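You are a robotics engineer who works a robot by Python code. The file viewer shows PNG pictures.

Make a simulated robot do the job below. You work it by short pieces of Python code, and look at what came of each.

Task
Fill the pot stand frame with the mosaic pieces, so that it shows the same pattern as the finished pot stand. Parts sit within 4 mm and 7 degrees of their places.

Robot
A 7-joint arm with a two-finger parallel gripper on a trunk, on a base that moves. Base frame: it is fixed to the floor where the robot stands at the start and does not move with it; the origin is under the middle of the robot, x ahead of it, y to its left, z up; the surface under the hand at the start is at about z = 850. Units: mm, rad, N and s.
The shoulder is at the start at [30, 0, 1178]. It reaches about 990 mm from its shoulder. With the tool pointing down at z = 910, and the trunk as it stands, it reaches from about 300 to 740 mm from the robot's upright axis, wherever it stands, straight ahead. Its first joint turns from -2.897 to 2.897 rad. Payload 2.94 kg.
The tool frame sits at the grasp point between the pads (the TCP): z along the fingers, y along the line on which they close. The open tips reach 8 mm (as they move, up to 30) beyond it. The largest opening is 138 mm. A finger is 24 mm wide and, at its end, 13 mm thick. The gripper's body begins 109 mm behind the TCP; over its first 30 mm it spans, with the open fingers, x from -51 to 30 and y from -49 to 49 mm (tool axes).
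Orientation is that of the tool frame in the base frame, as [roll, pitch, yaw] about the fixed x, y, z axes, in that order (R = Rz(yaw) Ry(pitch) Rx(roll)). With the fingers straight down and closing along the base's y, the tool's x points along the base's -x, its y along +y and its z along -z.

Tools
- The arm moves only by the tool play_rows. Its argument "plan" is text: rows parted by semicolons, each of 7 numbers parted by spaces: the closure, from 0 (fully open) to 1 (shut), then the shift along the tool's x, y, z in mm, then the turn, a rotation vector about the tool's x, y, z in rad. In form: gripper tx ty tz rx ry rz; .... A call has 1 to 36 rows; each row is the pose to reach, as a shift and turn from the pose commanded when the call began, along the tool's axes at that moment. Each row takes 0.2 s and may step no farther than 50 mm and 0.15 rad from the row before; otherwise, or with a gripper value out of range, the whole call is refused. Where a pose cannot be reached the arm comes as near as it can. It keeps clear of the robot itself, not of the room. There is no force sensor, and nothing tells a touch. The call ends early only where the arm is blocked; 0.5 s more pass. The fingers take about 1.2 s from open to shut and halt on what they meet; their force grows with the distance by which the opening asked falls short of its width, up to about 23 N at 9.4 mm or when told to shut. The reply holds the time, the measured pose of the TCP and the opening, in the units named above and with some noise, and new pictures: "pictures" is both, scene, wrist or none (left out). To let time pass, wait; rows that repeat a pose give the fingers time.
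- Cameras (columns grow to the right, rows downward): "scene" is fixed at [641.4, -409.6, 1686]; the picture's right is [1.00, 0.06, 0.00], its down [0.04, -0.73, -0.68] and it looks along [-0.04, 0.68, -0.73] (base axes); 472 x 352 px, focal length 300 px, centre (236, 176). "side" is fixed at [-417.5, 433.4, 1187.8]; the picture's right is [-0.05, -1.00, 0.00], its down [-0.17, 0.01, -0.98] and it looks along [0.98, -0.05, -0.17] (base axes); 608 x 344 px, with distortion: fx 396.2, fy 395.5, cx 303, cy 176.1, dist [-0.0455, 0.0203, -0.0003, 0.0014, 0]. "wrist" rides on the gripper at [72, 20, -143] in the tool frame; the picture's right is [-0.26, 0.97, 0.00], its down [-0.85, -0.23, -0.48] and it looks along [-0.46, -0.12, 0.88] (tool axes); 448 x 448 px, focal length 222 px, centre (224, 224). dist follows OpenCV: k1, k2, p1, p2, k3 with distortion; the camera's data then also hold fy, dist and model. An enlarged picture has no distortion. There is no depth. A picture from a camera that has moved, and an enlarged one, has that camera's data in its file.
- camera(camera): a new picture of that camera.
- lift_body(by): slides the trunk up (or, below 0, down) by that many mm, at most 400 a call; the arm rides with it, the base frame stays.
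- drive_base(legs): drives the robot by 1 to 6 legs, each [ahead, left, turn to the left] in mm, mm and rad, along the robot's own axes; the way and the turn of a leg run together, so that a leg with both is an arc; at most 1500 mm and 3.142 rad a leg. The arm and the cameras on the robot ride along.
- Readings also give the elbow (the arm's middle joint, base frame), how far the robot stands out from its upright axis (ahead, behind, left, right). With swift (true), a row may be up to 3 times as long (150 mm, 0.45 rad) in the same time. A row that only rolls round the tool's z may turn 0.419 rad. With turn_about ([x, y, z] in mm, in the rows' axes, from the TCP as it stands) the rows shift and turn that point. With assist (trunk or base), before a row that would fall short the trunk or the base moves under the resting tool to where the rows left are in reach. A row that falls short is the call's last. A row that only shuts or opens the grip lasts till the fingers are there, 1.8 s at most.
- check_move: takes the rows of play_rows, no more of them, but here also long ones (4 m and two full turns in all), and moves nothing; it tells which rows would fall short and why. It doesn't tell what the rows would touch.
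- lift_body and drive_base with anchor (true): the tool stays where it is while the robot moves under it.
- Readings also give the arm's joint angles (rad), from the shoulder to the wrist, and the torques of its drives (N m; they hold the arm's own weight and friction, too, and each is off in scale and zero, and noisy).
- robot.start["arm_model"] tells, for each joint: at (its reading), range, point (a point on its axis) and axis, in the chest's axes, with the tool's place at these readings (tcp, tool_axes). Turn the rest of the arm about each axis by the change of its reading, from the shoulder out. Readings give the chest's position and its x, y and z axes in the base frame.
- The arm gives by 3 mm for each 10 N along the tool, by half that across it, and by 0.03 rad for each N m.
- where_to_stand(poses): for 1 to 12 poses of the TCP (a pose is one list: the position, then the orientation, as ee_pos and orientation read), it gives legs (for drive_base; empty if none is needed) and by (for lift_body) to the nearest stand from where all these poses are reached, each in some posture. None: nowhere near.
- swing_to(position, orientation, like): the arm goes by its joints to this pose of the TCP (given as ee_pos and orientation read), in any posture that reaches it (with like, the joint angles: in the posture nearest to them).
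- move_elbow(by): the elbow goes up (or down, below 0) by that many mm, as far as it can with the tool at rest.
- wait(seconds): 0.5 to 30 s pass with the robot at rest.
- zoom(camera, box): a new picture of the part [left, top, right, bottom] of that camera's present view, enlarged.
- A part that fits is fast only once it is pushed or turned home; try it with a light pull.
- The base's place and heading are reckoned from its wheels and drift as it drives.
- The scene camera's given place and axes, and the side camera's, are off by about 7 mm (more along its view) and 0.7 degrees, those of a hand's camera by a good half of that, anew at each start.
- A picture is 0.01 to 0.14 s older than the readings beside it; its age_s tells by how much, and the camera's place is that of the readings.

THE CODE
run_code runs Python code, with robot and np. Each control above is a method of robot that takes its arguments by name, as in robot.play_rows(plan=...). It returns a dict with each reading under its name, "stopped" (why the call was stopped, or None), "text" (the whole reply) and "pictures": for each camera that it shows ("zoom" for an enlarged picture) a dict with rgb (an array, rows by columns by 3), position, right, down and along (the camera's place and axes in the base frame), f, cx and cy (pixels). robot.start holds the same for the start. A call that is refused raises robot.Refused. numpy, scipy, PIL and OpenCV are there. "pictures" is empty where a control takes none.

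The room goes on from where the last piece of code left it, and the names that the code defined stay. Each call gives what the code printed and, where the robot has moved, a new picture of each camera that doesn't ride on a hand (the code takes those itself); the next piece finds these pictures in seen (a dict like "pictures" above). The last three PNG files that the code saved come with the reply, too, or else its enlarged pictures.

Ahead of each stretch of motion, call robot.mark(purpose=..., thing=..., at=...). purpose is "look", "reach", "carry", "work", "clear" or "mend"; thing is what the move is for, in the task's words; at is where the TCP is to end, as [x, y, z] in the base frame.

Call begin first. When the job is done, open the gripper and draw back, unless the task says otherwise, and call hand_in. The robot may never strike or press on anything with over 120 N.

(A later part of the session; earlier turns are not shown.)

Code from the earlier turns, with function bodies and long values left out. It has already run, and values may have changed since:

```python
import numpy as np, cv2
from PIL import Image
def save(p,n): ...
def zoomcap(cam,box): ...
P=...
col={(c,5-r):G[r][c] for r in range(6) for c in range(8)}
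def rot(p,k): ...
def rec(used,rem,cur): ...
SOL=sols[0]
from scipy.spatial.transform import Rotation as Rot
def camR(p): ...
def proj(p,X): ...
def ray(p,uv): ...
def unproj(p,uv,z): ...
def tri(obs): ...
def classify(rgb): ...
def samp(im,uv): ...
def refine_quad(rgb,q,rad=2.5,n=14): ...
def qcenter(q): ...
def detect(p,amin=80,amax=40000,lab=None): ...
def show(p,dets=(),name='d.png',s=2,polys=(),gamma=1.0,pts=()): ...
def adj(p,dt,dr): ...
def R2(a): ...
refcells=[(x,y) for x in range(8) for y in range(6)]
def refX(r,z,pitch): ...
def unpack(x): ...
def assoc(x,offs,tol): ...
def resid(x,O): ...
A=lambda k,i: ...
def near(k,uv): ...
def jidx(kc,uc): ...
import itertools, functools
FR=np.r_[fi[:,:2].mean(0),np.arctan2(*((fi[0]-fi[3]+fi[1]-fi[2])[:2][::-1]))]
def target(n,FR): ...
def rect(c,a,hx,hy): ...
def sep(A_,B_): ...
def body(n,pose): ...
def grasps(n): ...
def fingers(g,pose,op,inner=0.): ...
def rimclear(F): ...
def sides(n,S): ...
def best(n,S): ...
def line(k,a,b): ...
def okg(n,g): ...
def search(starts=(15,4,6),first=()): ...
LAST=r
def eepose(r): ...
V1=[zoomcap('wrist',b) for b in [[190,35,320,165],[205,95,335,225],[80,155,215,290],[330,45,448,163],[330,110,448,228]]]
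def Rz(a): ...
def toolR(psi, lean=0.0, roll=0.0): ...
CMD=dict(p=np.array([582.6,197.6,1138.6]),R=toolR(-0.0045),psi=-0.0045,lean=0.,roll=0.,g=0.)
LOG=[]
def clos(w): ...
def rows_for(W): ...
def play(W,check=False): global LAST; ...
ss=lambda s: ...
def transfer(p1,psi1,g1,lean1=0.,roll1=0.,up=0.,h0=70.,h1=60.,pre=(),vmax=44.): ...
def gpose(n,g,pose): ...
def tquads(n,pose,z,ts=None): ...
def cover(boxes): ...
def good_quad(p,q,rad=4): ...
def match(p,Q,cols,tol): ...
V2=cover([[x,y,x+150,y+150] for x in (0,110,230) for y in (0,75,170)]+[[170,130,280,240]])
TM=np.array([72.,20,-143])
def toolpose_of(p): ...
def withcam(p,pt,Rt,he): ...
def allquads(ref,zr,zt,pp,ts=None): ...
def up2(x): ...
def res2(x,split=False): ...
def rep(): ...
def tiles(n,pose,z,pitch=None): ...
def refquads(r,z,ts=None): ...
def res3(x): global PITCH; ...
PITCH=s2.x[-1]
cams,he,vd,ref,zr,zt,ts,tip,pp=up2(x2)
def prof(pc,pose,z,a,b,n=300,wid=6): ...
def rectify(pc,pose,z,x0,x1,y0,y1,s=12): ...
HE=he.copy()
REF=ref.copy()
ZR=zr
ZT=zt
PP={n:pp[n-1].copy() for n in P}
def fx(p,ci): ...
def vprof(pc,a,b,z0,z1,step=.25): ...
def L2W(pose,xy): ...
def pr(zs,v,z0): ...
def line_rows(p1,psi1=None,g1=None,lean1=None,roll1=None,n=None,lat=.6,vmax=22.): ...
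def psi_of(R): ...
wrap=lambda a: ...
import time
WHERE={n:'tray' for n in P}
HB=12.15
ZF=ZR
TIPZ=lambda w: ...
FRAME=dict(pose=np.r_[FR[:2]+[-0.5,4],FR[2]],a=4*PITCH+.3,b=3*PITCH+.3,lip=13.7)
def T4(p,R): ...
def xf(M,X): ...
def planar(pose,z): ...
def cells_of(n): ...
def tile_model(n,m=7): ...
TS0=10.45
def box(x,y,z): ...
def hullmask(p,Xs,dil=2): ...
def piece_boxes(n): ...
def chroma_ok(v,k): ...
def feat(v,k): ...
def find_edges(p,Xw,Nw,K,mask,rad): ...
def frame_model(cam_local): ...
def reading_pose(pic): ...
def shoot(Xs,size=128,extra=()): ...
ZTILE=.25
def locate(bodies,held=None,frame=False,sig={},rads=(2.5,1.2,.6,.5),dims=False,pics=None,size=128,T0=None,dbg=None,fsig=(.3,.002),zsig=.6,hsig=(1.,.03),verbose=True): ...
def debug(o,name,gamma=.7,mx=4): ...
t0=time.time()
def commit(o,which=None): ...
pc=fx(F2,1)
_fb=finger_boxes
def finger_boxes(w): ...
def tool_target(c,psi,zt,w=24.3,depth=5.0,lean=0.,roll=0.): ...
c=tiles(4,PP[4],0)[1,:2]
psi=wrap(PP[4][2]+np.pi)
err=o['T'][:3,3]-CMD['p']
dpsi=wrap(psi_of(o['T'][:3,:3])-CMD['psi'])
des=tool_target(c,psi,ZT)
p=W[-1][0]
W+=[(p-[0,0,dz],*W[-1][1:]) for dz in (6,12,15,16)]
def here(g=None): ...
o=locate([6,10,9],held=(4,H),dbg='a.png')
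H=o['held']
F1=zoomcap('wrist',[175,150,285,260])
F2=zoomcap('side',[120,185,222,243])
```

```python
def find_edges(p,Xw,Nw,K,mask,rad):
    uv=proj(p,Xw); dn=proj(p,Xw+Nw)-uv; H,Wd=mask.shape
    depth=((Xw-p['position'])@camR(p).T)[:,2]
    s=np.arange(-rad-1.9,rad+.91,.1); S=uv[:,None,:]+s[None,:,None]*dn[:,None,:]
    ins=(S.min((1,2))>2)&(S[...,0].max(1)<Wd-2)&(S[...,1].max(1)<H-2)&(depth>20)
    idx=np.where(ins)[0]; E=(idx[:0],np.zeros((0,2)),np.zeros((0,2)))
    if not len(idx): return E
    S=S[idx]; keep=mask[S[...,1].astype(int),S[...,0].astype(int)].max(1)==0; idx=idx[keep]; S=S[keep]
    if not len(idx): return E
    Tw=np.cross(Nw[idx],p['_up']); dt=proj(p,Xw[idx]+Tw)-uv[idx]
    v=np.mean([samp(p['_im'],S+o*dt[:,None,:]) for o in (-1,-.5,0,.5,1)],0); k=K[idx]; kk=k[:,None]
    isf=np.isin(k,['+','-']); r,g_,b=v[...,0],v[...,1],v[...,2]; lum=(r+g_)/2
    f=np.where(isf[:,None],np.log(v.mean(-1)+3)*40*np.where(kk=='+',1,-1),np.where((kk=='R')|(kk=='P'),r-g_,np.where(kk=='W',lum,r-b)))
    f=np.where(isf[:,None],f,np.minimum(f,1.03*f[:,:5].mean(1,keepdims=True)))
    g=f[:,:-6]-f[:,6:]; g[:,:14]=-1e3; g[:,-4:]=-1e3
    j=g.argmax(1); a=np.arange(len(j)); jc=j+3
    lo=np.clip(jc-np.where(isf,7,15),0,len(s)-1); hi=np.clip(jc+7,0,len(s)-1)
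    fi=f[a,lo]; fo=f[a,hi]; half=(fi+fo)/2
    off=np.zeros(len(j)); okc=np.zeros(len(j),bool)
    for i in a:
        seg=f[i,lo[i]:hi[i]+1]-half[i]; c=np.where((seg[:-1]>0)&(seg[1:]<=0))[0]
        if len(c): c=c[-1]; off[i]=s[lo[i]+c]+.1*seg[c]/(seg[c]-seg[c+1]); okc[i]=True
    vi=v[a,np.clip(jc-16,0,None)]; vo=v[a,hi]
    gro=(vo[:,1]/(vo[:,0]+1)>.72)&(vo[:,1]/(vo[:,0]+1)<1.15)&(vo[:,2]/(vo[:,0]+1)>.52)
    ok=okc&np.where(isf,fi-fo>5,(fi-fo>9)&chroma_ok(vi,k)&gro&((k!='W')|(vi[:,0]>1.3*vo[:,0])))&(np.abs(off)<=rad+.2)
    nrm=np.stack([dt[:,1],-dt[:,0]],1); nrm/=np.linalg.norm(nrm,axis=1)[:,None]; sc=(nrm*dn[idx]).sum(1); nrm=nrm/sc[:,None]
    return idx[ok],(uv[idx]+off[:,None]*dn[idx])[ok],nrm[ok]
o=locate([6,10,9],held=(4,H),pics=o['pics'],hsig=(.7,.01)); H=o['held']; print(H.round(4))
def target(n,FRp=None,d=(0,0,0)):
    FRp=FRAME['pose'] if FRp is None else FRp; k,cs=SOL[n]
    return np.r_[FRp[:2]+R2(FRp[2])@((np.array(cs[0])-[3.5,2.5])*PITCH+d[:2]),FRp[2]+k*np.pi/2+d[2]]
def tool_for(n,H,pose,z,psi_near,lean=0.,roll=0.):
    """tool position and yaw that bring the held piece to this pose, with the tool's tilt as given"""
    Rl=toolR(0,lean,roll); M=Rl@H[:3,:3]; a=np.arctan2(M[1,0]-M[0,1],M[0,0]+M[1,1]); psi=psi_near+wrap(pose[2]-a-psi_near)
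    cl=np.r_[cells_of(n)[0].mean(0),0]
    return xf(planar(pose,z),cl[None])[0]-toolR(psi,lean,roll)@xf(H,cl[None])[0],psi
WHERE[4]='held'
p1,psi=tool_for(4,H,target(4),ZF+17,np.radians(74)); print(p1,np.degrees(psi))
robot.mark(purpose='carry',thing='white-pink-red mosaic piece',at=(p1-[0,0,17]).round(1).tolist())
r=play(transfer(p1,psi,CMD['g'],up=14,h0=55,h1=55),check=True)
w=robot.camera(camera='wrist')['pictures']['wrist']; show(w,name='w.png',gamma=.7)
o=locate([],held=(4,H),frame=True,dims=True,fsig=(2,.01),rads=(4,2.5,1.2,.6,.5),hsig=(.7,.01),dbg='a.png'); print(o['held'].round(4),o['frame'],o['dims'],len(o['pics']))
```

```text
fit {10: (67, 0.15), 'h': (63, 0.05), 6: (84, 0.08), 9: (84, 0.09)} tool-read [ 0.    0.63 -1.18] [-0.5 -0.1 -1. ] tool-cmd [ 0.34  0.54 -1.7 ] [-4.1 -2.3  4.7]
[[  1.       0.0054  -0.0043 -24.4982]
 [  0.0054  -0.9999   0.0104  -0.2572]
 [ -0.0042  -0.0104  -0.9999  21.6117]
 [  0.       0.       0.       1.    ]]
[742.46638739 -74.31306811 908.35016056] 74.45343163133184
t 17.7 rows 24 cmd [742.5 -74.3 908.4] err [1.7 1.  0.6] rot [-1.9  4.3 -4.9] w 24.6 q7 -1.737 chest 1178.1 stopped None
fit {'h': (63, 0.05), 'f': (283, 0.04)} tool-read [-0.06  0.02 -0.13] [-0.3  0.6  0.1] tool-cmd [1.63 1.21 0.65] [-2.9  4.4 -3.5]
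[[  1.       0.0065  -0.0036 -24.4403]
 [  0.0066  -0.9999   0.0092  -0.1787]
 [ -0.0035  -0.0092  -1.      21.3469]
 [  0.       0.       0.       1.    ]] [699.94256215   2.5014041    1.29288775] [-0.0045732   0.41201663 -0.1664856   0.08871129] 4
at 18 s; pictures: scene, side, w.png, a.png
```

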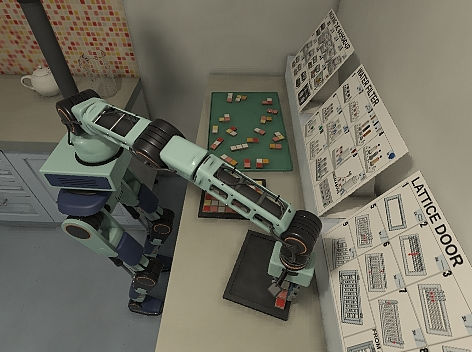

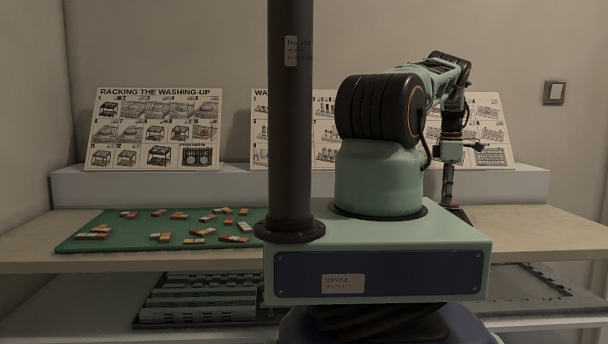

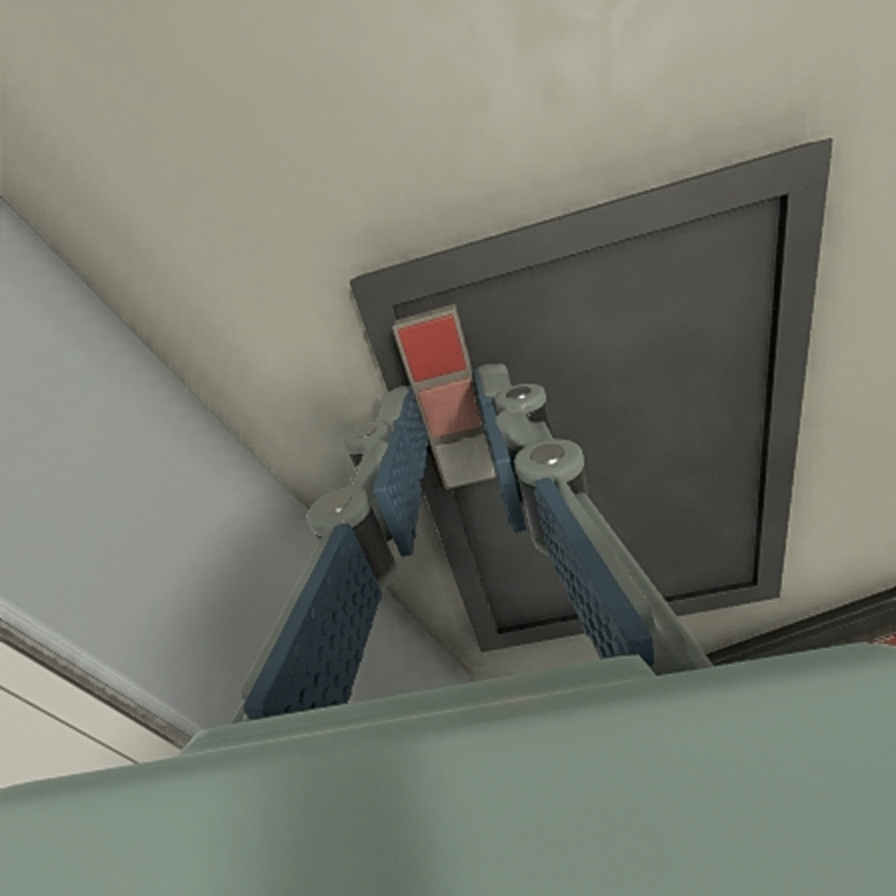

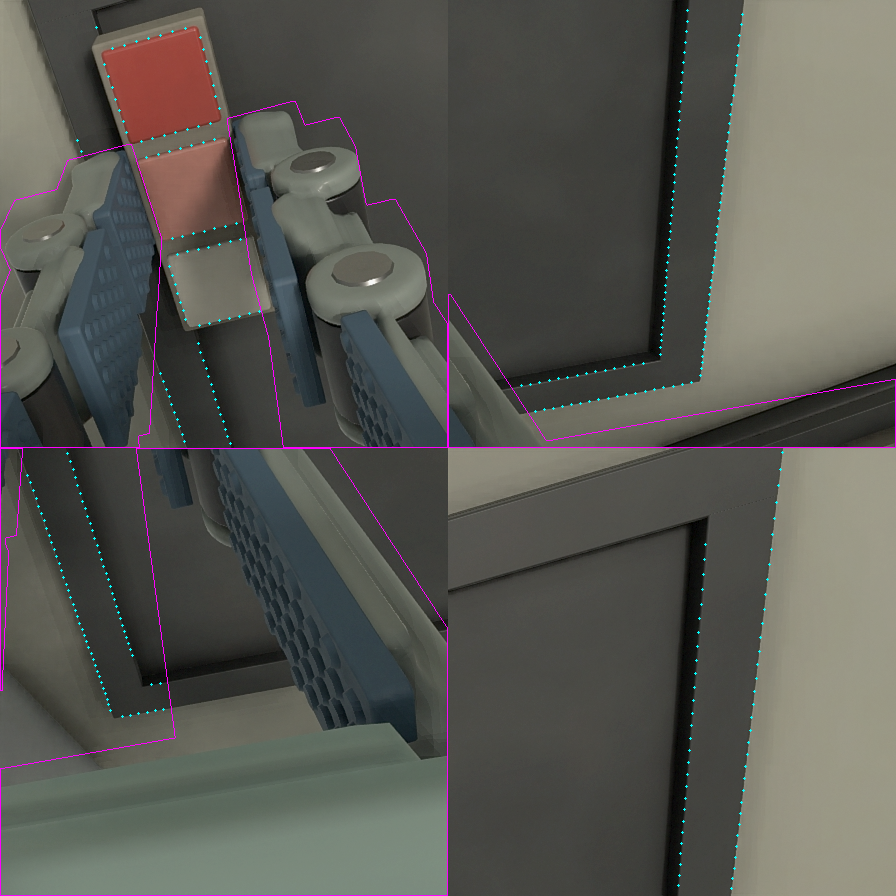

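```python
def frame_model(cam_local):
    a,b,l=FRAME['a'],FRAME['b'],FRAME['lip']; X=[];N=[];K=[];D=[]
    for nn,h,hl in (((1,0),a,b),((-1,0),a,b),((0,1),b,a),((0,-1),b,a)):
        nn=np.array(nn,float); t=np.array([-nn[1],nn[0]]); cn=cam_local[:2]@nn; ia=[abs(nn[0]),abs(nn[1])]
        for u in np.arange(-hl+3,hl-2,3.):
            if not FRAME.get('outer'): X.append(np.r_[nn*h+t*u,0]);N.append(np.r_[nn,0]);K.append('-');D.append(ia+[0])
        for u in np.arange(-hl-l+3,hl+l-2,3.):
            if cn<h+l-3: X.append(np.r_[nn*(h+l)+t*u,0]);N.append(np.r_[nn,0]);K.append('-');D.append(ia+[1])
            elif cn>h+l+30: X.append(np.r_[nn*(h+l)+t*u,0]);N.append(np.r_[nn,0]);K.append('+');D.append(ia+[1])
    return np.array(X),np.array(N),np.array(K),np.array(D,float)
FRAME['pose']=o['frame']; H=o['held']
keepL,keepF=LAST,dict(FRAME)
LAST=dict(ee_pos=[582.9,197.5,1138.4],orientation=Rot.from_matrix(toolR(-.004)).as_euler('xyz'),gripper_width=137.8)
FRAME.update(pose=REF.copy(),outer=True)
_f=finger_boxes; finger_boxes=lambda w:[]
oo=locate(['ref'],frame=True,dims=True,pics=V1[:2],fsig=(.3,.002),rads=(2.5,1.2,.8,.8),dbg='b.png'); print(oo['frame']-oo['poses']['ref'],oo['dims'], 'outer half',FRAME['a']+FRAME['lip']+oo['dims'][0]+oo['dims'][2],FRAME['b']+FRAME['lip']+oo['dims'][1]+oo['dims'][2])
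finger_boxes=_f; LAST=keepL; FRAME=keepF
o=locate([],held=(4,H),frame=True,dims=True,fsig=(2,.01),rads=(1.2,.6,.5),hsig=(.7,.01),dbg='a.png'); print(o['held'].round(4),o['frame'],o['dims'],len(o['pics']))
print('inner half',FRAME['a']+o['dims'][0],FRAME['b']+o['dims'][1],'lip',FRAME['lip']+o['dims'][2],'grid half',4*PITCH,3*PITCH)
```

```text
fit {'ref': (894, 0.06), 'f': (306, 0.04)} tool-read [ 0.22 -0.18  0.13] [ 0.5 -0.1 -0.1] tool-cmd [-159.68  271.56  229.87] [   -0.      0.2 -1303.7]
[-0.14850659  0.9391943   0.00010703] [-0.34217403  0.69378054  0.35160651  0.26166069] outer half 114.8756342595822 90.69503838783342
fit {'h': (62, 0.08), 'f': (338, 0.03)} tool-read [ 0.    0.04 -0.29] [-0.3  0.6 -0. ] tool-cmd [1.7  1.23 0.49] [-2.9  4.4 -3.6]
[[  0.9999   0.0108  -0.004  -24.398 ]
 [  0.0108  -0.9999   0.0101  -0.3958]
 [ -0.0039  -0.0101  -0.9999  21.2526]
 [  0.       0.       0.       1.    ]] [699.87717893   1.78446614   1.29276802] [ 0.40978846  0.30288962 -0.17347628  0.19942591] 5
inner half 101.57599023678276 76.25254095639674 lip 13.526523723952304 grid half 100.86620178144979 75.64965133608735
at 18 s; pictures: b.png, a.png
```

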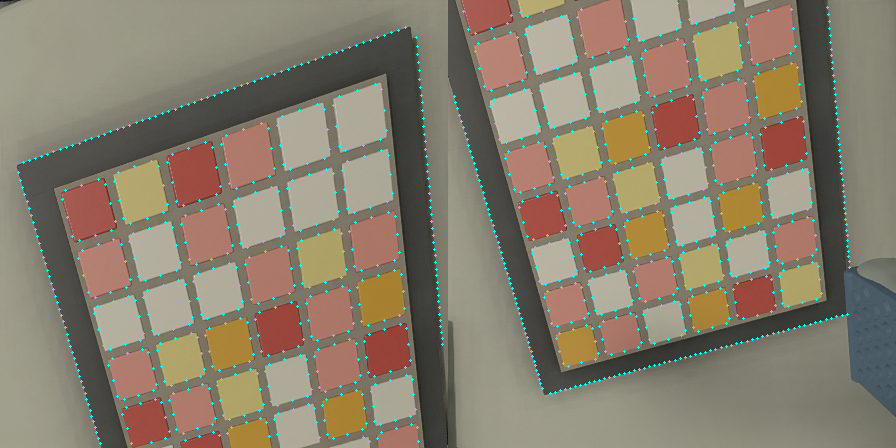

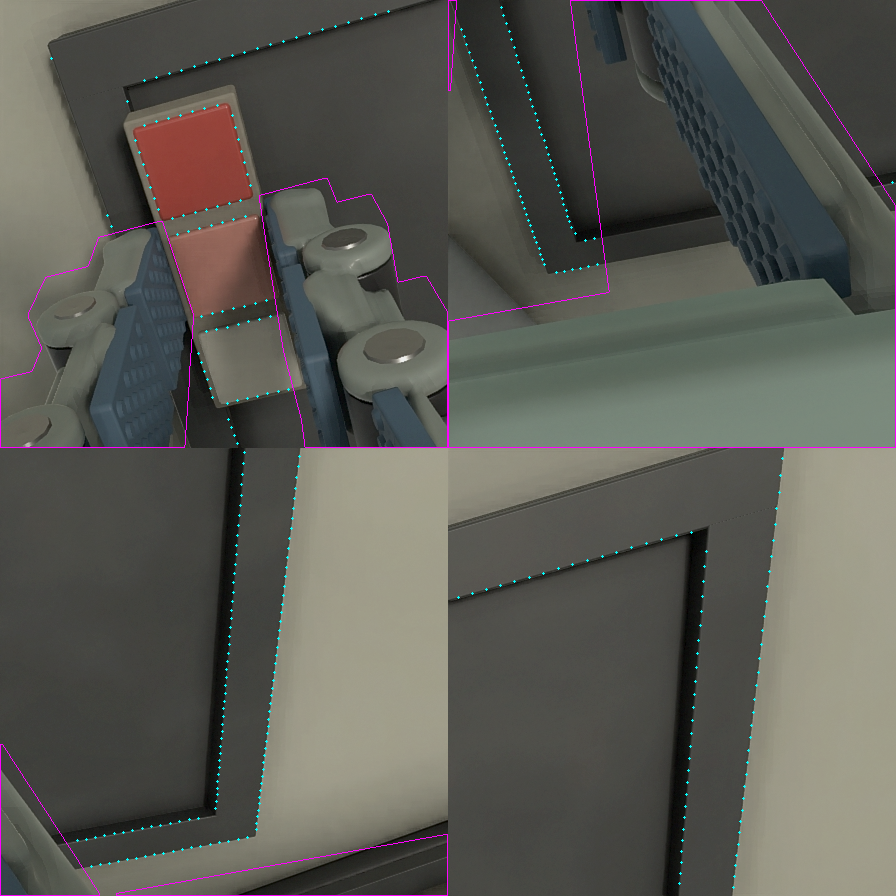

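```python
FRAME.update(pose=o['frame'],a=4*PITCH+.62,b=3*PITCH+.58,lip=13.55)
def edge_stats(o,keys=None):
    rows=[]; Tt=o['T']
    for pi,k,i,uv,nr in o['obs']:
        if k=='f' or (keys and k not in keys): continue
        n=o.get('hn') if k=='h' else k
        X,N,K=tile_model(n,3 if n=='ref' else 7); pc=withcam(o['pics'][pi],Tt[:3,3],Tt[:3,:3],HE); Tb=o['B'][k]
        d=xf(np.linalg.inv(Tb),pc['position'][None])[0]-X[i]; sl=(d*N[i]).sum(1)/d[:,2]
        r=((uv-proj(pc,xf(Tb,X[i])))*nr).sum(1)
        rows+=[(K[j],s_,r_,np.linalg.norm(nn)) for j,s_,r_,nn in zip(i,sl,r,nr)]
    return rows
def regress(rows):
    K=np.array([r[0] for r in rows]); sl=np.array([r[1] for r in rows]); r=np.array([r[2] for r in rows])
    for c in 'WYOPR':
        m=K==c
        if m.sum()<12: continue
        A_=np.c_[np.ones(m.sum()),np.maximum(sl[m],0),np.minimum(sl[m],0)]; wt=np.ones(m.sum())
        for _ in range(5):
            b=np.linalg.lstsq(A_*wt[:,None],r[m]*wt,rcond=None)[0]; e=r[m]-A_@b; wt=1/np.sqrt(1+(e/.1)**2)
        print(c,m.sum(),b.round(3),'rms',(1.48*np.median(np.abs(e))).round(3))
regress(edge_stats(oo))
keepL=LAST; keep4=PP[4].copy(); LAST=LOG[0][1]; PP[4]=pp[3].copy(); WHERE[4]='tray'
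o2=locate([4,6,7,10,1,2,13,9,11],pics=V2); regress(edge_stats(o2))
Hx=np.linalg.inv(o2['T'])@o2['B'][4]; print(Hx[:3,3])
o3=locate([6,7,10,1,2,13,9,11],held=(4,Hx),pics=V2,hsig=(1,.01)); print(o3['held'][:3,3])
LAST=keepL; PP[4]=keep4; WHERE[4]='held'
o['hn']=4; regress(edge_stats(o))
```

```text
W 286 [-0.052  0.319 -0.171] rms 0.039
Y 111 [ 0.029  0.16  -0.033] rms 0.029
O 114 [-0.014  0.137 -0.042] rms 0.03
P 254 [0.062 0.18  0.002] rms 0.036
R 129 [0.018 0.029 0.118] rms 0.047
fit {10: (112, 0.08), 13: (43, 0.11), 9: (56, 0.09), 11: (56, 0.12), 7: (284, 0.08), 6: (149, 0.07), 4: (287, 0.08), 1: (125, 0.19), 2: (31, 0.07)} tool-read [ 0.11  0.13 -0.77] [-1.2  0.9 -0.6] tool-cmd [-137.45  851.71   40.19] [  -7.1   -0.5 -170.2]
W 378 [0.042 0.084 0.027] rms 0.066
Y 168 [ 0.003  0.366 -0.411] rms 0.04
O 109 [ 0.053  0.228 -0.037] rms 0.041
P 377 [ 0.063  0.299 -0.058] rms 0.032
R 111 [ 0.053  0.443 -0.085] rms 0.061
[-29.0113937    3.0491319   82.39319039]
fit {10: (112, 0.08), 13: (45, 0.12), 9: (56, 0.09), 11: (56, 0.11), 7: (284, 0.08), 6: (149, 0.07), 'h': (287, 0.05), 1: (125, 0.19), 2: (31, 0.06)} tool-read [ 0.13  0.1  -0.81] [-1.6  1.1 -0.6] tool-cmd [-137.43  851.68   40.16] [  -7.4   -0.3 -170.2]
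[-28.83696099   3.06120073  82.03097471]
W 20 [ 1.34  -2.652  2.026] rms 0.041
P 14 [0.2   0.323 0.339] rms 0.018
R 28 [-0.022  0.415 -0.311] rms 0.045
at 18 s; pictures: none, as the robot has not moved
```

```python
import inspect
TS0=10.5; ZTILE=.3
def locate(bodies,held=None,frame=False,sig={},rads=(2.,1.,.6,.5),dims=False,pics=None,size=128,dbg=None,fsig=(.15,.001),zsig=.6,hsig=(.8,.8,.12,.003,.003,.03),verbose=True,psig=.5):
    bp={n:(REF if n=='ref' else PP[n]).copy() for n in bodies}; bz={n:(ZR if n=='ref' else ZT if WHERE[n]=='tray' else ZF) for n in bodies}
    M={n:tile_model(n,3 if n=='ref' else 7) for n in bodies}
    if held: M['h']=tile_model(held[0],11)
    pe,Re=eepose(LAST); wgt=LAST['gripper_width']
    if pics is None:
        Xs=[xf(planar(bp[n],bz[n]),M[n][0][::3]) for n in bodies]
        if frame:
            Tf=planar(FRAME['pose'],ZF-5.3); Xs.append(xf(Tf,frame_model(xf(np.linalg.inv(Tf),(pe+Re@TM)[None])[0])[0][::2]))
        pics=shoot(np.vstack(Xs),size)[1] if Xs else []
        if held: pics=shoot(xf(T4(pe,Re)@held[1],M['h'][0]),112)[1]+pics
    pt,Rt=reading_pose(pics[0]); nb=len(bodies)
    for p in pics: p['_im']=p['rgb'].astype(np.float32)
    Tf0=planar(FRAME['pose'],ZF-5.3)
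    if frame: FM=frame_model(xf(np.linalg.inv(Tf0),(pt+Rt@TM)[None])[0]); M['f']=FM[:3]
    def state(x):
        Tt=T4(pt+x[:3],Rot.from_rotvec(x[3:6]).as_matrix()@Rt); B={n:planar(bp[n]+x[6+3*i:9+3*i],bz[n]) for i,n in enumerate(bodies)}; o=6+3*nb
        if held: B['h']=Tt@held[1]@T4(x[o:o+3],Rot.from_rotvec(x[o+3:o+6]).as_matrix())
        if frame: B['f']=planar(FRAME['pose']+x[o+6:o+9],ZF-5.3+x[o+12])
        return Tt,B
    def model(k,x,Tb,cam):
        X,N,K=M[k]; X=X.copy(); o=6+3*nb
        if k=='f': X=X+N*(FM[3]@x[o+9:o+12])[:,None]
        else:
            cl=xf(np.linalg.inv(Tb),cam[None])[0]; d=cl-X; sl=(d*N).sum(1)/d[:,2]
            X[:,2]=np.where(sl>0,-ZTILE,.07)
        return xf(Tb,X),N@Tb[:3,:3].T,K
    sg=np.r_[[psig,psig,zsig],[.0018]*3,np.concatenate([np.array(sig.get(n,(.15,.001) if n=='ref' else (.35,.006)))[[0,0,1]] for n in bodies]) if nb else [],hsig,np.array(fsig)[[0,0,1]],[.3 if dims else 1e-3]*3,.4 if dims else 1e-3]
    x=np.zeros(len(sg))
    for rad in rads:
        Tt,B=state(x); obs=[]
        for pi,p in enumerate(pics):
            pc=withcam(p,Tt[:3,3],Tt[:3,:3],HE); mf=hullmask(pc,[xf(Tt,b) for b in finger_boxes(wgt)],dil=1)
            ms=mf|hullmask(pc,[xf(B['h'],b) for b in piece_boxes(held[0])],dil=1) if held else mf
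            for k in M:
                mk=mf if k=='h' else ms
                if k=='f': mk=ms|hullmask(pc,[xf(planar(PP[n],ZF),b) for n in P if WHERE[n]=='frame' for b in piece_boxes(n)],dil=1)
                Xw,Nw,K=model(k,x,B[k],pc['position']); pc['_up']=B[k][:3,2]
                i,uv,nr=find_edges(pc,Xw,Nw,K,mk,rad)
                if len(i): obs.append((pi,k,i,uv,nr))
        def res(x):
            Tt,B=state(x); pc0=withcam(pics[0],Tt[:3,3],Tt[:3,:3],HE); Rc=camR(pc0); Cc={k:(model(k,x,B[k],pc0['position'])[0]-pc0['position'])@Rc.T for k in M}; r=[]
            for pi,k,i,uv,nr in obs:
                p=pics[pi]; c=Cc[k][i]; r.append(((np.c_[p['cx']+p['f']*c[:,0]/c[:,2],p['cy']+p['f']*c[:,1]/c[:,2]]-uv)*nr).sum(1))
            return np.concatenate(r) if r else np.zeros(0)
        for it in range(5):
            r0=res(x); J=np.stack([(res(x+np.eye(len(x))[j]*sg[j]*1e-3)-r0)/1e-3 for j in range(len(x))],1) if it==0 else J
            c=max(.15,rad*.5*0.6**it); wt=1/(1+(r0/c)**2)/0.3**2
            Hh=J.T@(J*wt[:,None])+np.eye(len(x)); x=x-sg*np.linalg.solve(Hh,J.T@(wt*r0)+x/sg)
    Tt,B=state(x); r0=res(x); o=0; st={}
    for pi,k,i,uv,nr in obs: st.setdefault(k,[]).append(r0[o:o+len(i)]); o+=len(i)
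    st={k:(len(np.concatenate(v)),round(float(np.median(np.abs(np.concatenate(v)))*1.48),2)) for k,v in st.items()}
    o=6+3*nb
    out=dict(T=Tt,B=B,poses={n:bp[n]+x[6+3*i:9+3*i] for i,n in enumerate(bodies)},st=st,x=x,pics=pics,obs=obs,cov=np.linalg.inv(Hh)*np.outer(sg,sg),read=(pt,Rt),w=wgt,cmd=dict(CMD),hn=held[0] if held else None)
    if held: out['held']=np.linalg.inv(Tt)@B['h']; out['hx']=x[o:o+6]
    if frame: out['frame']=FRAME['pose']+x[o+6:o+9]; out['dims']=x[o+9:o+13]
    if verbose: print('fit',st,'\n  tool-read',x[:3].round(2),(x[3:6]*1e3).round(1),'tool-cmd',(Tt[:3,3]-CMD['p']).round(2),(Rot.from_matrix(Tt[:3,:3]@CMD['R'].T).as_rotvec()*1e3).round(1),('held d',out['hx'].round(3).tolist()) if held else '')
    if dbg: debug(out,dbg)
    return out
def dev(n,Tb,FRp):
    """piece's offset from its nominal place: along the frame's axes, turn, and heights of its cells over the seated level"""
    C=np.c_[cells_of(n)[0],np.zeros(len(P[n]))]; X=xf(Tb,C); t=target(n,FRp); X0=xf(planar(t,ZF),C)
    return np.r_[R2(-FRp[2])@(X-X0).mean(0)[:2],wrap(np.arctan2(Tb[1,0],Tb[0,0])-t[2])],X[:,2]-ZF
def aim(o,n,d,h,g=None,tilt=True,frac=1.):
    """commanded pose that puts the held piece at offset d from nominal, its lowest cell h above the seated level"""
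    Tb=o['B']['h']; C=np.c_[cells_of(n)[0],np.zeros(len(P[n]))]; X=xf(Tb,C); t=target(n,o['frame'],np.r_[d[:2],0]); X0=xf(planar(t,ZF),C)
    dpsi=wrap(t[2]+d[2]-np.arctan2(Tb[1,0],Tb[0,0])); pt=o['T'][:3,3]
    lean,roll=CMD['lean'],CMD['roll']
    if tilt:
        e=o['T'][:3,:3].T@np.cross(Tb[:3,2],[0,0,1.]); lean+=e[1]*(abs(e[1])>.006); roll+=e[0]*(abs(e[0])>.008)
    dR=toolR(CMD['psi']+dpsi,lean,roll)@CMD['R'].T; Xn=(X-pt)@dR.T+pt
    dp=np.r_[(X0-Xn).mean(0)[:2],ZF+h-Xn[:,2].min()]
    return CMD['p']+dp,CMD['psi']+dpsi,lean,roll
H0=T4([-25.,-.3,22.25],Rot.from_rotvec([0,-.002,0]).as_matrix()@np.diag([1.,-1,-1]))
o=locate([],held=(4,H0),frame=True,dims=True,dbg='a.png'); print(o['dims'],o['frame']); print(o['held'].round(4)); print(dev(4,o['B']['h'],o['frame']))
FRAME['pose']=o['frame']
p1,psi,lean,roll=aim(o,4,np.zeros(3),6.)
r=play(line_rows(p1,psi,None,lean,roll,n=4))
o=locate([],held=(4,H0),frame=True,dims=True,dbg='a.png'); print(o['dims'],o['frame']); print(dev(4,o['B']['h'],o['frame']))
F1=zoomcap('wrist',[170,135,260,225]); show(F1,name='b.png',gamma=.6)
```

```text
fit {'h': (242, 0.18), 'f': (419, 0.04)} 
  tool-read [ 0.01  0.01 -0.31] [-0.2  0.8 -0.1] tool-cmd [1.7  1.2  0.46] [-2.8  4.7 -3.6] ('held d', [0.167, 1.111, 0.099, 0.002, 0.002, -0.027])
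[ 0.10987749  0.05183531 -0.00571026  0.14000001] [699.87604698   1.78376932   1.29278967]
[[  0.9996   0.027    0.004  -24.8329]
 [  0.027   -0.9996   0.0015  -1.4113]
 [  0.004   -0.0014  -1.      22.1517]
 [  0.       0.       0.       1.    ]]
(array([ 2.71209187, -0.7572277 , -0.02392988]), array([16.71447245, 16.7153172 , 16.71616195]))
t 18.9 rows 4 cmd [741.  -76.7 897.6] err [0.6 0.3 0.8] rot [-5.7  2.1 -5.8] w 24.6 q7 -1.763 chest 1178.1 stopped None
fit {'h': (220, 0.18), 'f': (356, 0.03)} 
  tool-read [-0.01  0.24 -0.08] [ 0.6  0.8 -0.7] tool-cmd [1.07 0.63 0.42] [-3.9  3.5 -4.9] ('held d', [0.168, 1.105, 0.097, 0.001, 0.002, -0.027])
[ 0.09063404  0.09026615 -0.05434016  0.03385808] [699.87727281   1.76246884   1.29296755]
(array([-0.72748702,  0.4440858 , -0.00131769]), array([5.93750001, 5.95158946, 5.96567892]))
at 19 s; pictures: scene, side, a.png, b.png
```

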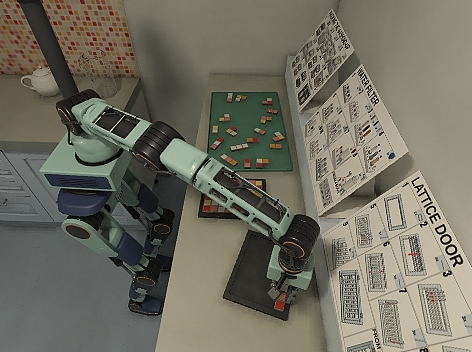

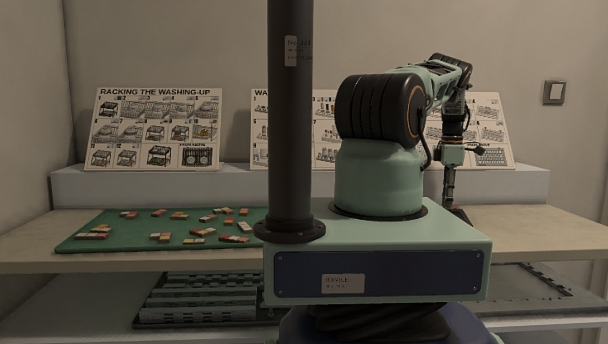

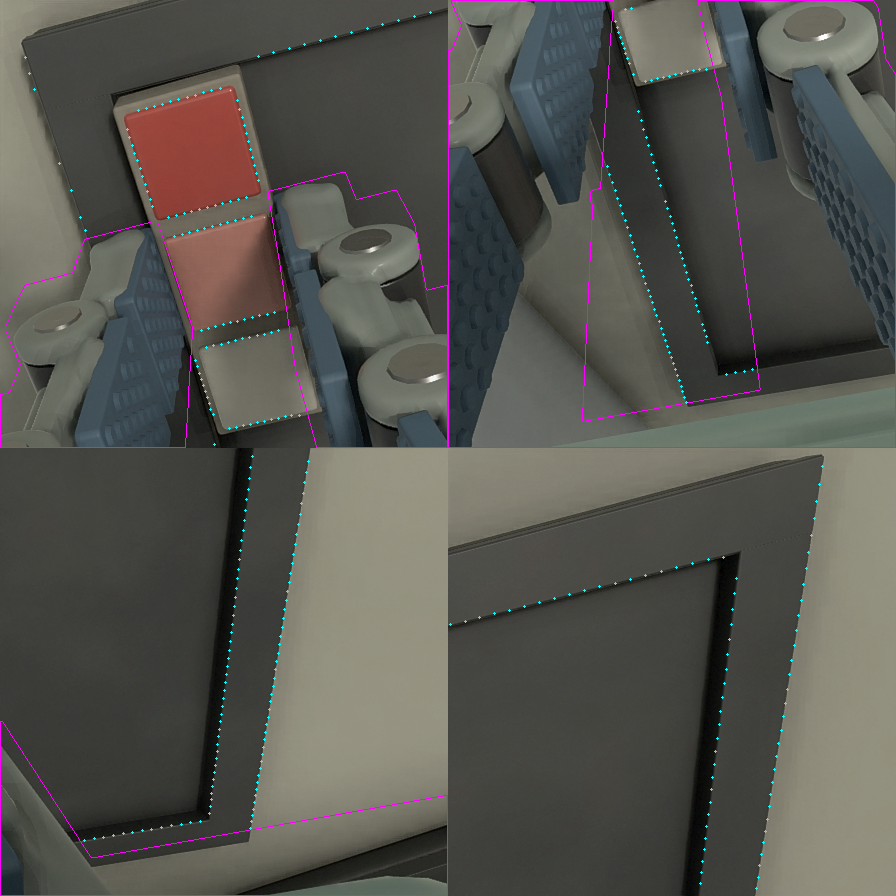

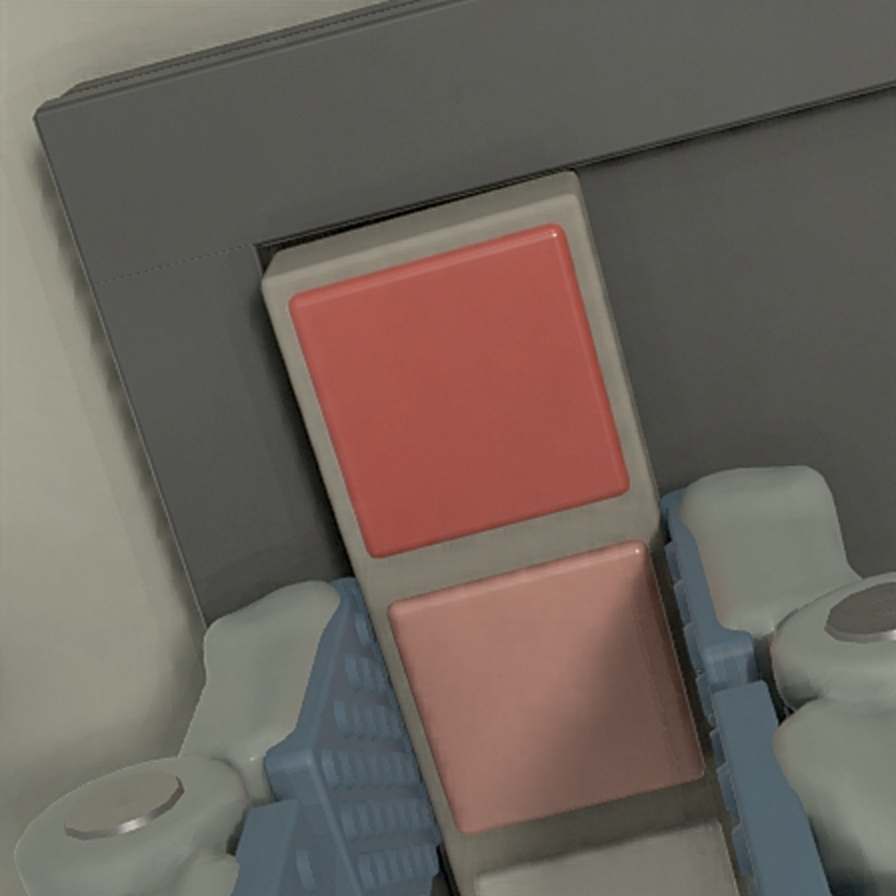

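```python
def tile_model(n,m=7):
    C,cs=cells_of(n); X=[];N=[];K=[]; cset=None if n=='ref' else {p for p,_ in P[n]}
    for ci,(c,k) in enumerate(zip(C,cs)):
        for d in ([1,0],[0,1],[-1,0],[0,-1]):
            nn=np.array(d,float); t=np.array([-nn[1],nn[0]])
            for u in np.linspace(-7.8,7.8,m): X.append(np.r_[c+nn*TS0+t*u,0]); N.append(np.r_[nn,0]); K.append(k)
            if cset and (P[n][ci][0][0]+d[0],P[n][ci][0][1]+d[1]) not in cset:
                for u in np.linspace(-8.5,8.5,m-2): X.append(np.r_[c+nn*HB+t*u,0]); N.append(np.r_[nn,0]); K.append('B')
    return np.array(X),np.array(N),np.array(K)
def find_edges(p,Xw,Nw,K,mask,rad):
    uv=proj(p,Xw); dn=proj(p,Xw+Nw)-uv; H,Wd=mask.shape
    dc=Xw-p['position']; depth=(dc@camR(p).T)[:,2]; sl=(dc*Nw).sum(1)/(dc@p['_up'])
    s=np.arange(-rad-1.9,rad+.91,.1); S=uv[:,None,:]+s[None,:,None]*dn[:,None,:]
    ins=(S.min((1,2))>2)&(S[...,0].max(1)<Wd-2)&(S[...,1].max(1)<H-2)&(depth>20)&((K!='B')|((sl<-.02)&(sl>-.55)&(rad<.7)))
    idx=np.where(ins)[0]; E=(idx[:0],np.zeros((0,2)),np.zeros((0,2)))
    if not len(idx): return E
    S=S[idx]; keep=mask[S[...,1].astype(int),S[...,0].astype(int)].max(1)==0; idx=idx[keep]; S=S[keep]
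    if not len(idx): return E
    Tw=np.cross(Nw[idx],p['_up']); dt=proj(p,Xw[idx]+Tw)-uv[idx]
    v=np.mean([samp(p['_im'],S+o*dt[:,None,:]) for o in (-1,-.5,0,.5,1)],0); k=K[idx]; kk=k[:,None]
    isf=np.isin(k,['+','-']); isb=k=='B'; r,g_,b=v[...,0],v[...,1],v[...,2]; lum=(r+g_)/2
    f=np.where(isf[:,None],np.log(v.mean(-1)+3)*40*np.where(kk=='+',1,-1),np.where((kk=='R')|(kk=='P'),r-g_,np.where(kk=='W',lum,np.where(kk=='B',r,r-b))))
    f=np.where((isf|isb)[:,None],f,np.minimum(f,1.04*f[:,:5].mean(1,keepdims=True)))
    g=f[:,:-6]-f[:,6:]; g[:,:14]=-1e3; g[:,-4:]=-1e3
    j=g.argmax(1); a=np.arange(len(j))
    for i in np.where(k=='W')[0]:   # the first clear drop, not the body's edge behind it
        c=np.where((g[i,1:-1]>=g[i,:-2])&(g[i,1:-1]>=g[i,2:])&(g[i,1:-1]>.11*f[i,:5].mean()))[0]
        if len(c): j[i]=c[0]+1
    jc=j+3
    lo=np.clip(jc-np.where(isf,7,np.where(isb,6,9)),0,len(s)-1); hi=np.clip(jc+np.where(isb,5,7),0,len(s)-1)
    fi=f[a,lo]; fo=f[a,hi]; half=(fi+fo)/2
    off=np.zeros(len(j)); okc=np.zeros(len(j),bool)
    for i in a:
        seg=f[i,lo[i]:hi[i]+1]-half[i]; c=np.where((seg[:-1]>0)&(seg[1:]<=0))[0]
        if len(c): c=c[-1]; off[i]=s[lo[i]+c]+.1*seg[c]/(seg[c]-seg[c+1]); okc[i]=True
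    vi=v[a,np.clip(jc-16,0,None)]; vo=np.where(isb[:,None],v[a,lo],v[a,hi])
    gro=(vo[:,1]/(vo[:,0]+1)>.72)&(vo[:,1]/(vo[:,0]+1)<1.12)&(vo[:,2]/(vo[:,0]+1)>.52)
    ok=okc&np.where(isf,fi-fo>5,np.where(isb,gro&(fo<.7*fi),(fi-fo>9)&chroma_ok(vi,k)&gro&((k!='W')|((fi>1.14*fo)&(fo>.42*fi)))))&(np.abs(off)<=rad+.2)
    nrm=np.stack([dt[:,1],-dt[:,0]],1); nrm/=np.linalg.norm(nrm,axis=1)[:,None]; sc=(nrm*dn[idx]).sum(1); nrm=nrm/sc[:,None]
    return idx[ok],(uv[idx]+off[:,None]*dn[idx])[ok],nrm[ok]
def edge_stats(o,keys=None):
    rows=[]; Tt=o['T']
    for pi,k,i,uv,nr in o['obs']:
        if k=='f' or (keys and k not in keys): continue
        n=o['hn'] if k=='h' else k
        X,N,K=tile_model(n,3 if n=='ref' else 11 if k=='h' else 7); pc=withcam(o['pics'][pi],Tt[:3,3],Tt[:3,:3],HE); Tb=o['B'][k]
        d=xf(np.linalg.inv(Tb),pc['position'][None])[0]-X[i]; sl=(d*N[i]).sum(1)/d[:,2]
        r=((uv-proj(pc,xf(Tb,X[i])))*nr).sum(1)
        rows+=[(K[j],s_,r_,tuple(X[j,:2].round()),tuple(N[j,:2])) for j,s_,r_ in zip(i,sl,r)]
    return rows
o=locate([],held=(4,H0),frame=True,dims=True,pics=o['pics'],dbg='a.png',hsig=(.8,.5,.12,.003,.003,.012)); print(o['dims'],o['frame']); print(dev(4,o['B']['h'],o['frame']))
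from collections import defaultdict
E=defaultdict(list)
for k,s_,r_,x_,n_ in edge_stats(o): E[(k,n_,round(x_[0]/25))].append((s_,r_))
for k,v in E.items(): print(k,len(v),np.median(v,0).round(2))
```

```text
fit {'h': (251, 0.08), 'f': (356, 0.03)} 
  tool-read [-0.01  0.24 -0.08] [ 0.6  0.8 -0.7] tool-cmd [1.07 0.63 0.42] [-3.9  3.5 -4.9] ('held d', [0.182, -0.097, 0.099, 0.0, 0.002, -0.005])
[ 0.09063404  0.09026615 -0.05434016  0.03385808] [699.87727281   1.76246884   1.29296755]
(array([-0.76628878,  1.08645465,  0.020868  ]), array([5.94314105, 5.94963142, 5.9561218 ]))
(np.str_('W'), (np.float64(1.0), np.float64(0.0)), 0) 14 [ 0.51 -0.12]
(np.str_('W'), (np.float64(0.0), np.float64(1.0)), 0) 33 [-0.17  0.09]
(np.str_('B'), (np.float64(0.0), np.float64(1.0)), 0) 21 [-0.18 -0.2 ]
(np.str_('W'), (np.float64(-1.0), np.float64(0.0)), 0) 33 [-0.63  0.07]
(np.str_('P'), (np.float64(1.0), np.float64(0.0)), 1) 22 [0.35 0.26]
(np.str_('P'), (np.float64(-1.0), np.float64(0.0)), 1) 22 [-0.48  0.07]
(np.str_('R'), (np.float64(1.0), np.float64(0.0)), 2) 22 [0.2  0.14]
(np.str_('R'), (np.float64(0.0), np.float64(1.0)), 2) 22 [-0.17  0.07]
(np.str_('B'), (np.float64(0.0), np.float64(1.0)), 2) 18 [-0.18 -0.06]
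(np.str_('R'), (np.float64(-1.0), np.float64(0.0)), 2) 22 [-0.33  0.04]
(np.str_('R'), (np.float64(0.0), np.float64(-1.0)), 2) 22 [0.04 0.02]
at 19 s; pictures: a.png
```

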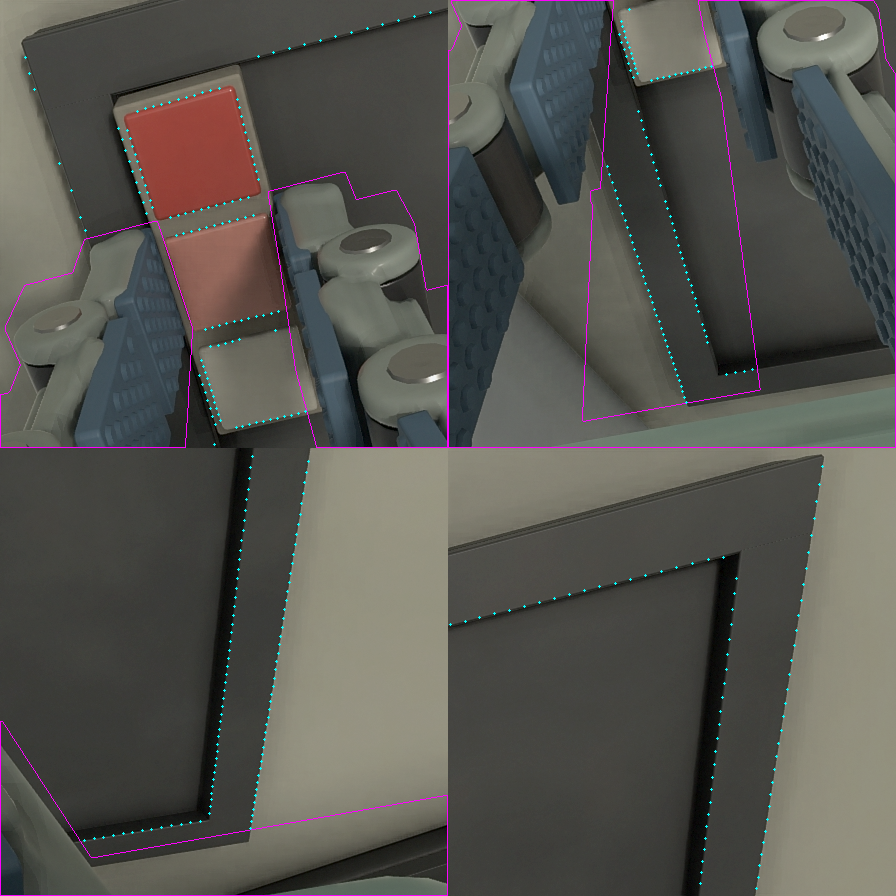

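```python
def tile_model(n,m=7):
    C,cs=cells_of(n); X=[];N=[];K=[]; cset=None if n=='ref' else {p for p,_ in P[n]}
    for ci,(c,k) in enumerate(zip(C,cs)):
        for d in ([1,0],[0,1],[-1,0],[0,-1]):
            nn=np.array(d,float); t=np.array([-nn[1],nn[0]])
            for u in np.linspace(-7.8,7.8,m): X.append(np.r_[c+nn*TS0+t*u,0]); N.append(np.r_[nn,0]); K.append(k)
            if cset and (P[n][ci][0][0]+d[0],P[n][ci][0][1]+d[1]) not in cset:
                for u in np.linspace(-8.5,8.5,m-2): X.append(np.r_[c+nn*12.02+t*u,0]); N.append(np.r_[nn,0]); K.append('B')
    return np.array(X),np.array(N),np.array(K)
TS0=10.53
FRAME.update(a=4*PITCH+.68,b=3*PITCH+.64,lip=13.52)
H0=o['held']; HS=(.3,.3,.1,.002,.002,.006)
def settle_rows(p1,psi,lean=None,roll=None,dz1=.3):
    """sideways correction first, then straight down"""
    lean=CMD['lean'] if lean is None else lean; roll=CMD['roll'] if roll is None else roll
    z0=CMD['p'][2]; D=z0-p1[2]
    return [(np.r_[p1[:2],z],psi,lean,roll,CMD['g']) for z in (z0-min(dz1,D*.1),z0-D*.3,z0-D*.75,p1[2])]
p1,psi,lean,roll=aim(o,4,np.array([.1,.1,0]),.5)
r=play(settle_rows(p1,psi,lean,roll))
o=locate([],held=(4,H0),frame=True,dims=True,hsig=HS,rads=(1,.6,.5)); print(o['dims'],o['frame']); print(dev(4,o['B']['h'],o['frame']))
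F1=zoomcap('wrist',[165,135,285,255]); show(F1,name='b.png',gamma=.6)
```

```text
t 19.9 rows 4 cmd [742.2 -76.2 892.2] err [ 0.1  0.8 -0.4] rot [-2.7  1.4 -2.9] w 24.6 q7 -1.744 chest 1178.1 stopped None
fit {'h': (250, 0.03), 'f': (179, 0.03)} 
  tool-read [-0.6   0.77 -0.02] [ 0.5  0.1 -0.1] tool-cmd [-0.4   0.49  0.08] [-4.   1.1 -2.1] ('held d', [0.028, -0.053, 0.025, 0.0, 0.0, 0.002])
[ 0.20850826  0.28382563 -0.13548645  0.00959113] [699.92997969   1.71417551   1.29287892]
(array([-0.41326619,  1.49084838,  0.00454641]), array([0.19818595, 0.18121052, 0.16423508]))
at 20 s; pictures: scene, side, b.png
```

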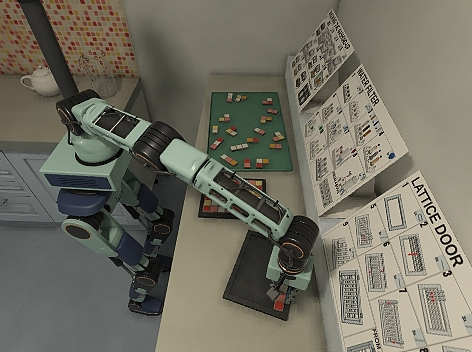

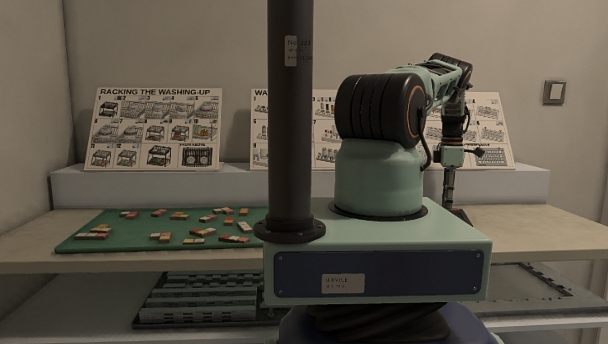

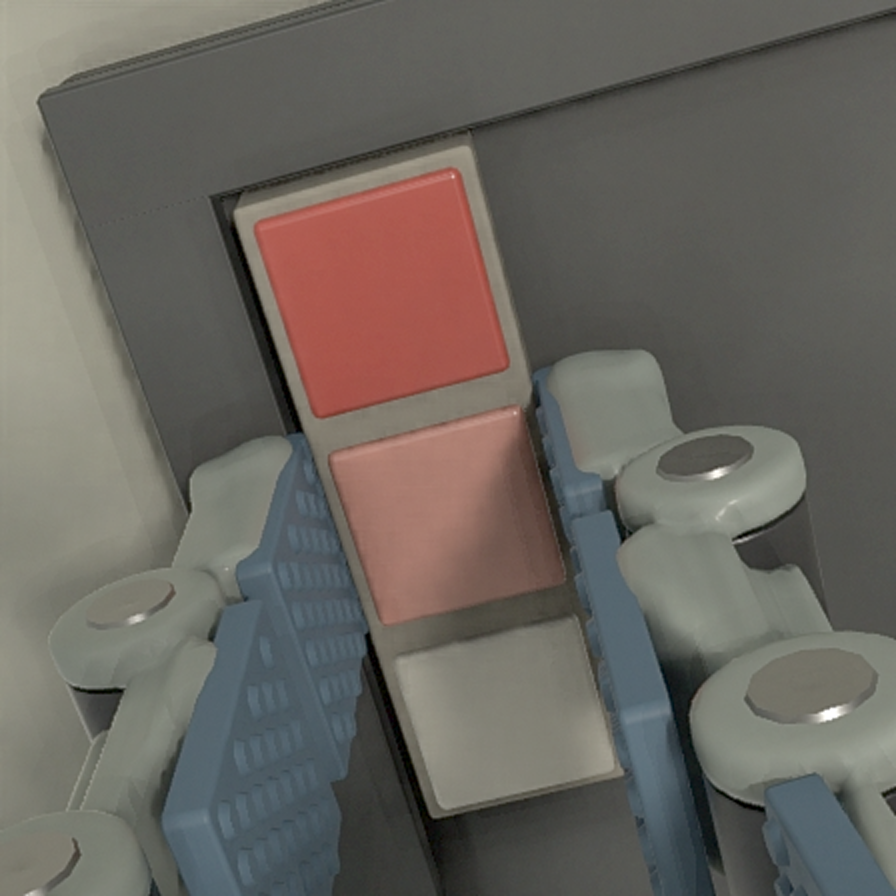

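```python
p1,psi,lean,roll=aim(o,4,np.array([0,0,0]),.45,tilt=False)
r=play(line_rows(p1,psi,n=2))
o=locate([],held=(4,H0),frame=True,dims=False,hsig=HS,rads=(1,.6,.5)); print(o['dims'],o['frame']); print(dev(4,o['B']['h'],o['frame']))
for c,r_ in LOG: print(c['p'].round(2),r_['joint angles'],r_['joint torques'])
F1=zoomcap('wrist',[165,135,285,255]); show(F1,name='b.png',gamma=.6)
```

```text
t 20.6 rows 2 cmd [743.7 -76.2 892.5] err [-0.7  1.   1. ] rot [-0.3  2.8  1.6] w 24.6 q7 -1.747 chest 1178.2 stopped None
fit {'h': (252, 0.03), 'f': (351, 0.03)} 
  tool-read [-0.24  0.92  0.04] [0.  0.1 0.2] tool-cmd [-1.18  0.86  0.55] [-1.8  3.   3. ] ('held d', [0.027, -0.063, 0.025, 0.0, 0.0, 0.002])
[ 0.00000278  0.00000637 -0.00001949 -0.00000011] [699.89755407   1.70053196   1.29263371]
(array([0.2154589 , 0.86867254, 0.00539467]), array([0.98930397, 0.93202645, 0.87474892]))
[604.05 777.23 950.  ] [-0.665, 1.072, 0.365, 0.93, -0.347, 1.194, -0.155] [-0.54, -22.69, 1.23, -5.78, 0.16, -0.04, 0.14]
[603.1  782.27 889.3 ] [-0.677, 1.162, 0.346, 0.932, -0.356, 1.096, -0.138] [-1.1, -23.2, 1.81, -5.01, 0.08, -0.12, 0.19]
[623.19 708.44 889.92] [-0.564, 1.042, 0.302, 1.173, -0.319, 0.974, -0.04] [-0.61, -22.07, 1.5, -4.92, 0.13, -0.09, 0.17]
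[623.19 708.44 889.92] [-0.564, 1.042, 0.302, 1.173, -0.319, 0.974, -0.04] [-0.73, -21.95, 1.27, -5.34, 0.2, -0.03, 0.21]
[742.47 -74.31 908.35] [0.656, 1.283, 0.368, 0.614, -0.372, 1.285, -1.737] [-0.88, -24.68, 1.08, -5.9, -0.01, -0.08, 0.14]
[740.98 -76.73 897.64] [0.661, 1.297, 0.368, 0.618, -0.377, 1.267, -1.763] [-1.3, -23.44, 1.36, -5.9, 0.2, 0.01, 0.13]
[742.18 -76.16 892.19] [0.663, 1.299, 0.365, 0.63, -0.375, 1.253, -1.744] [-1.82, -23.36, 1.57, -5.37, 0.21, -0.12, 0.14]
[743.73 -76.18 892.48] [0.66, 1.307, 0.367, 0.613, -0.374, 1.262, -1.747] [-2.1, -22.47, 1.14, -5.4, 0.17, -0.07, 0.2]
at 21 s; pictures: scene, side, b.png
```

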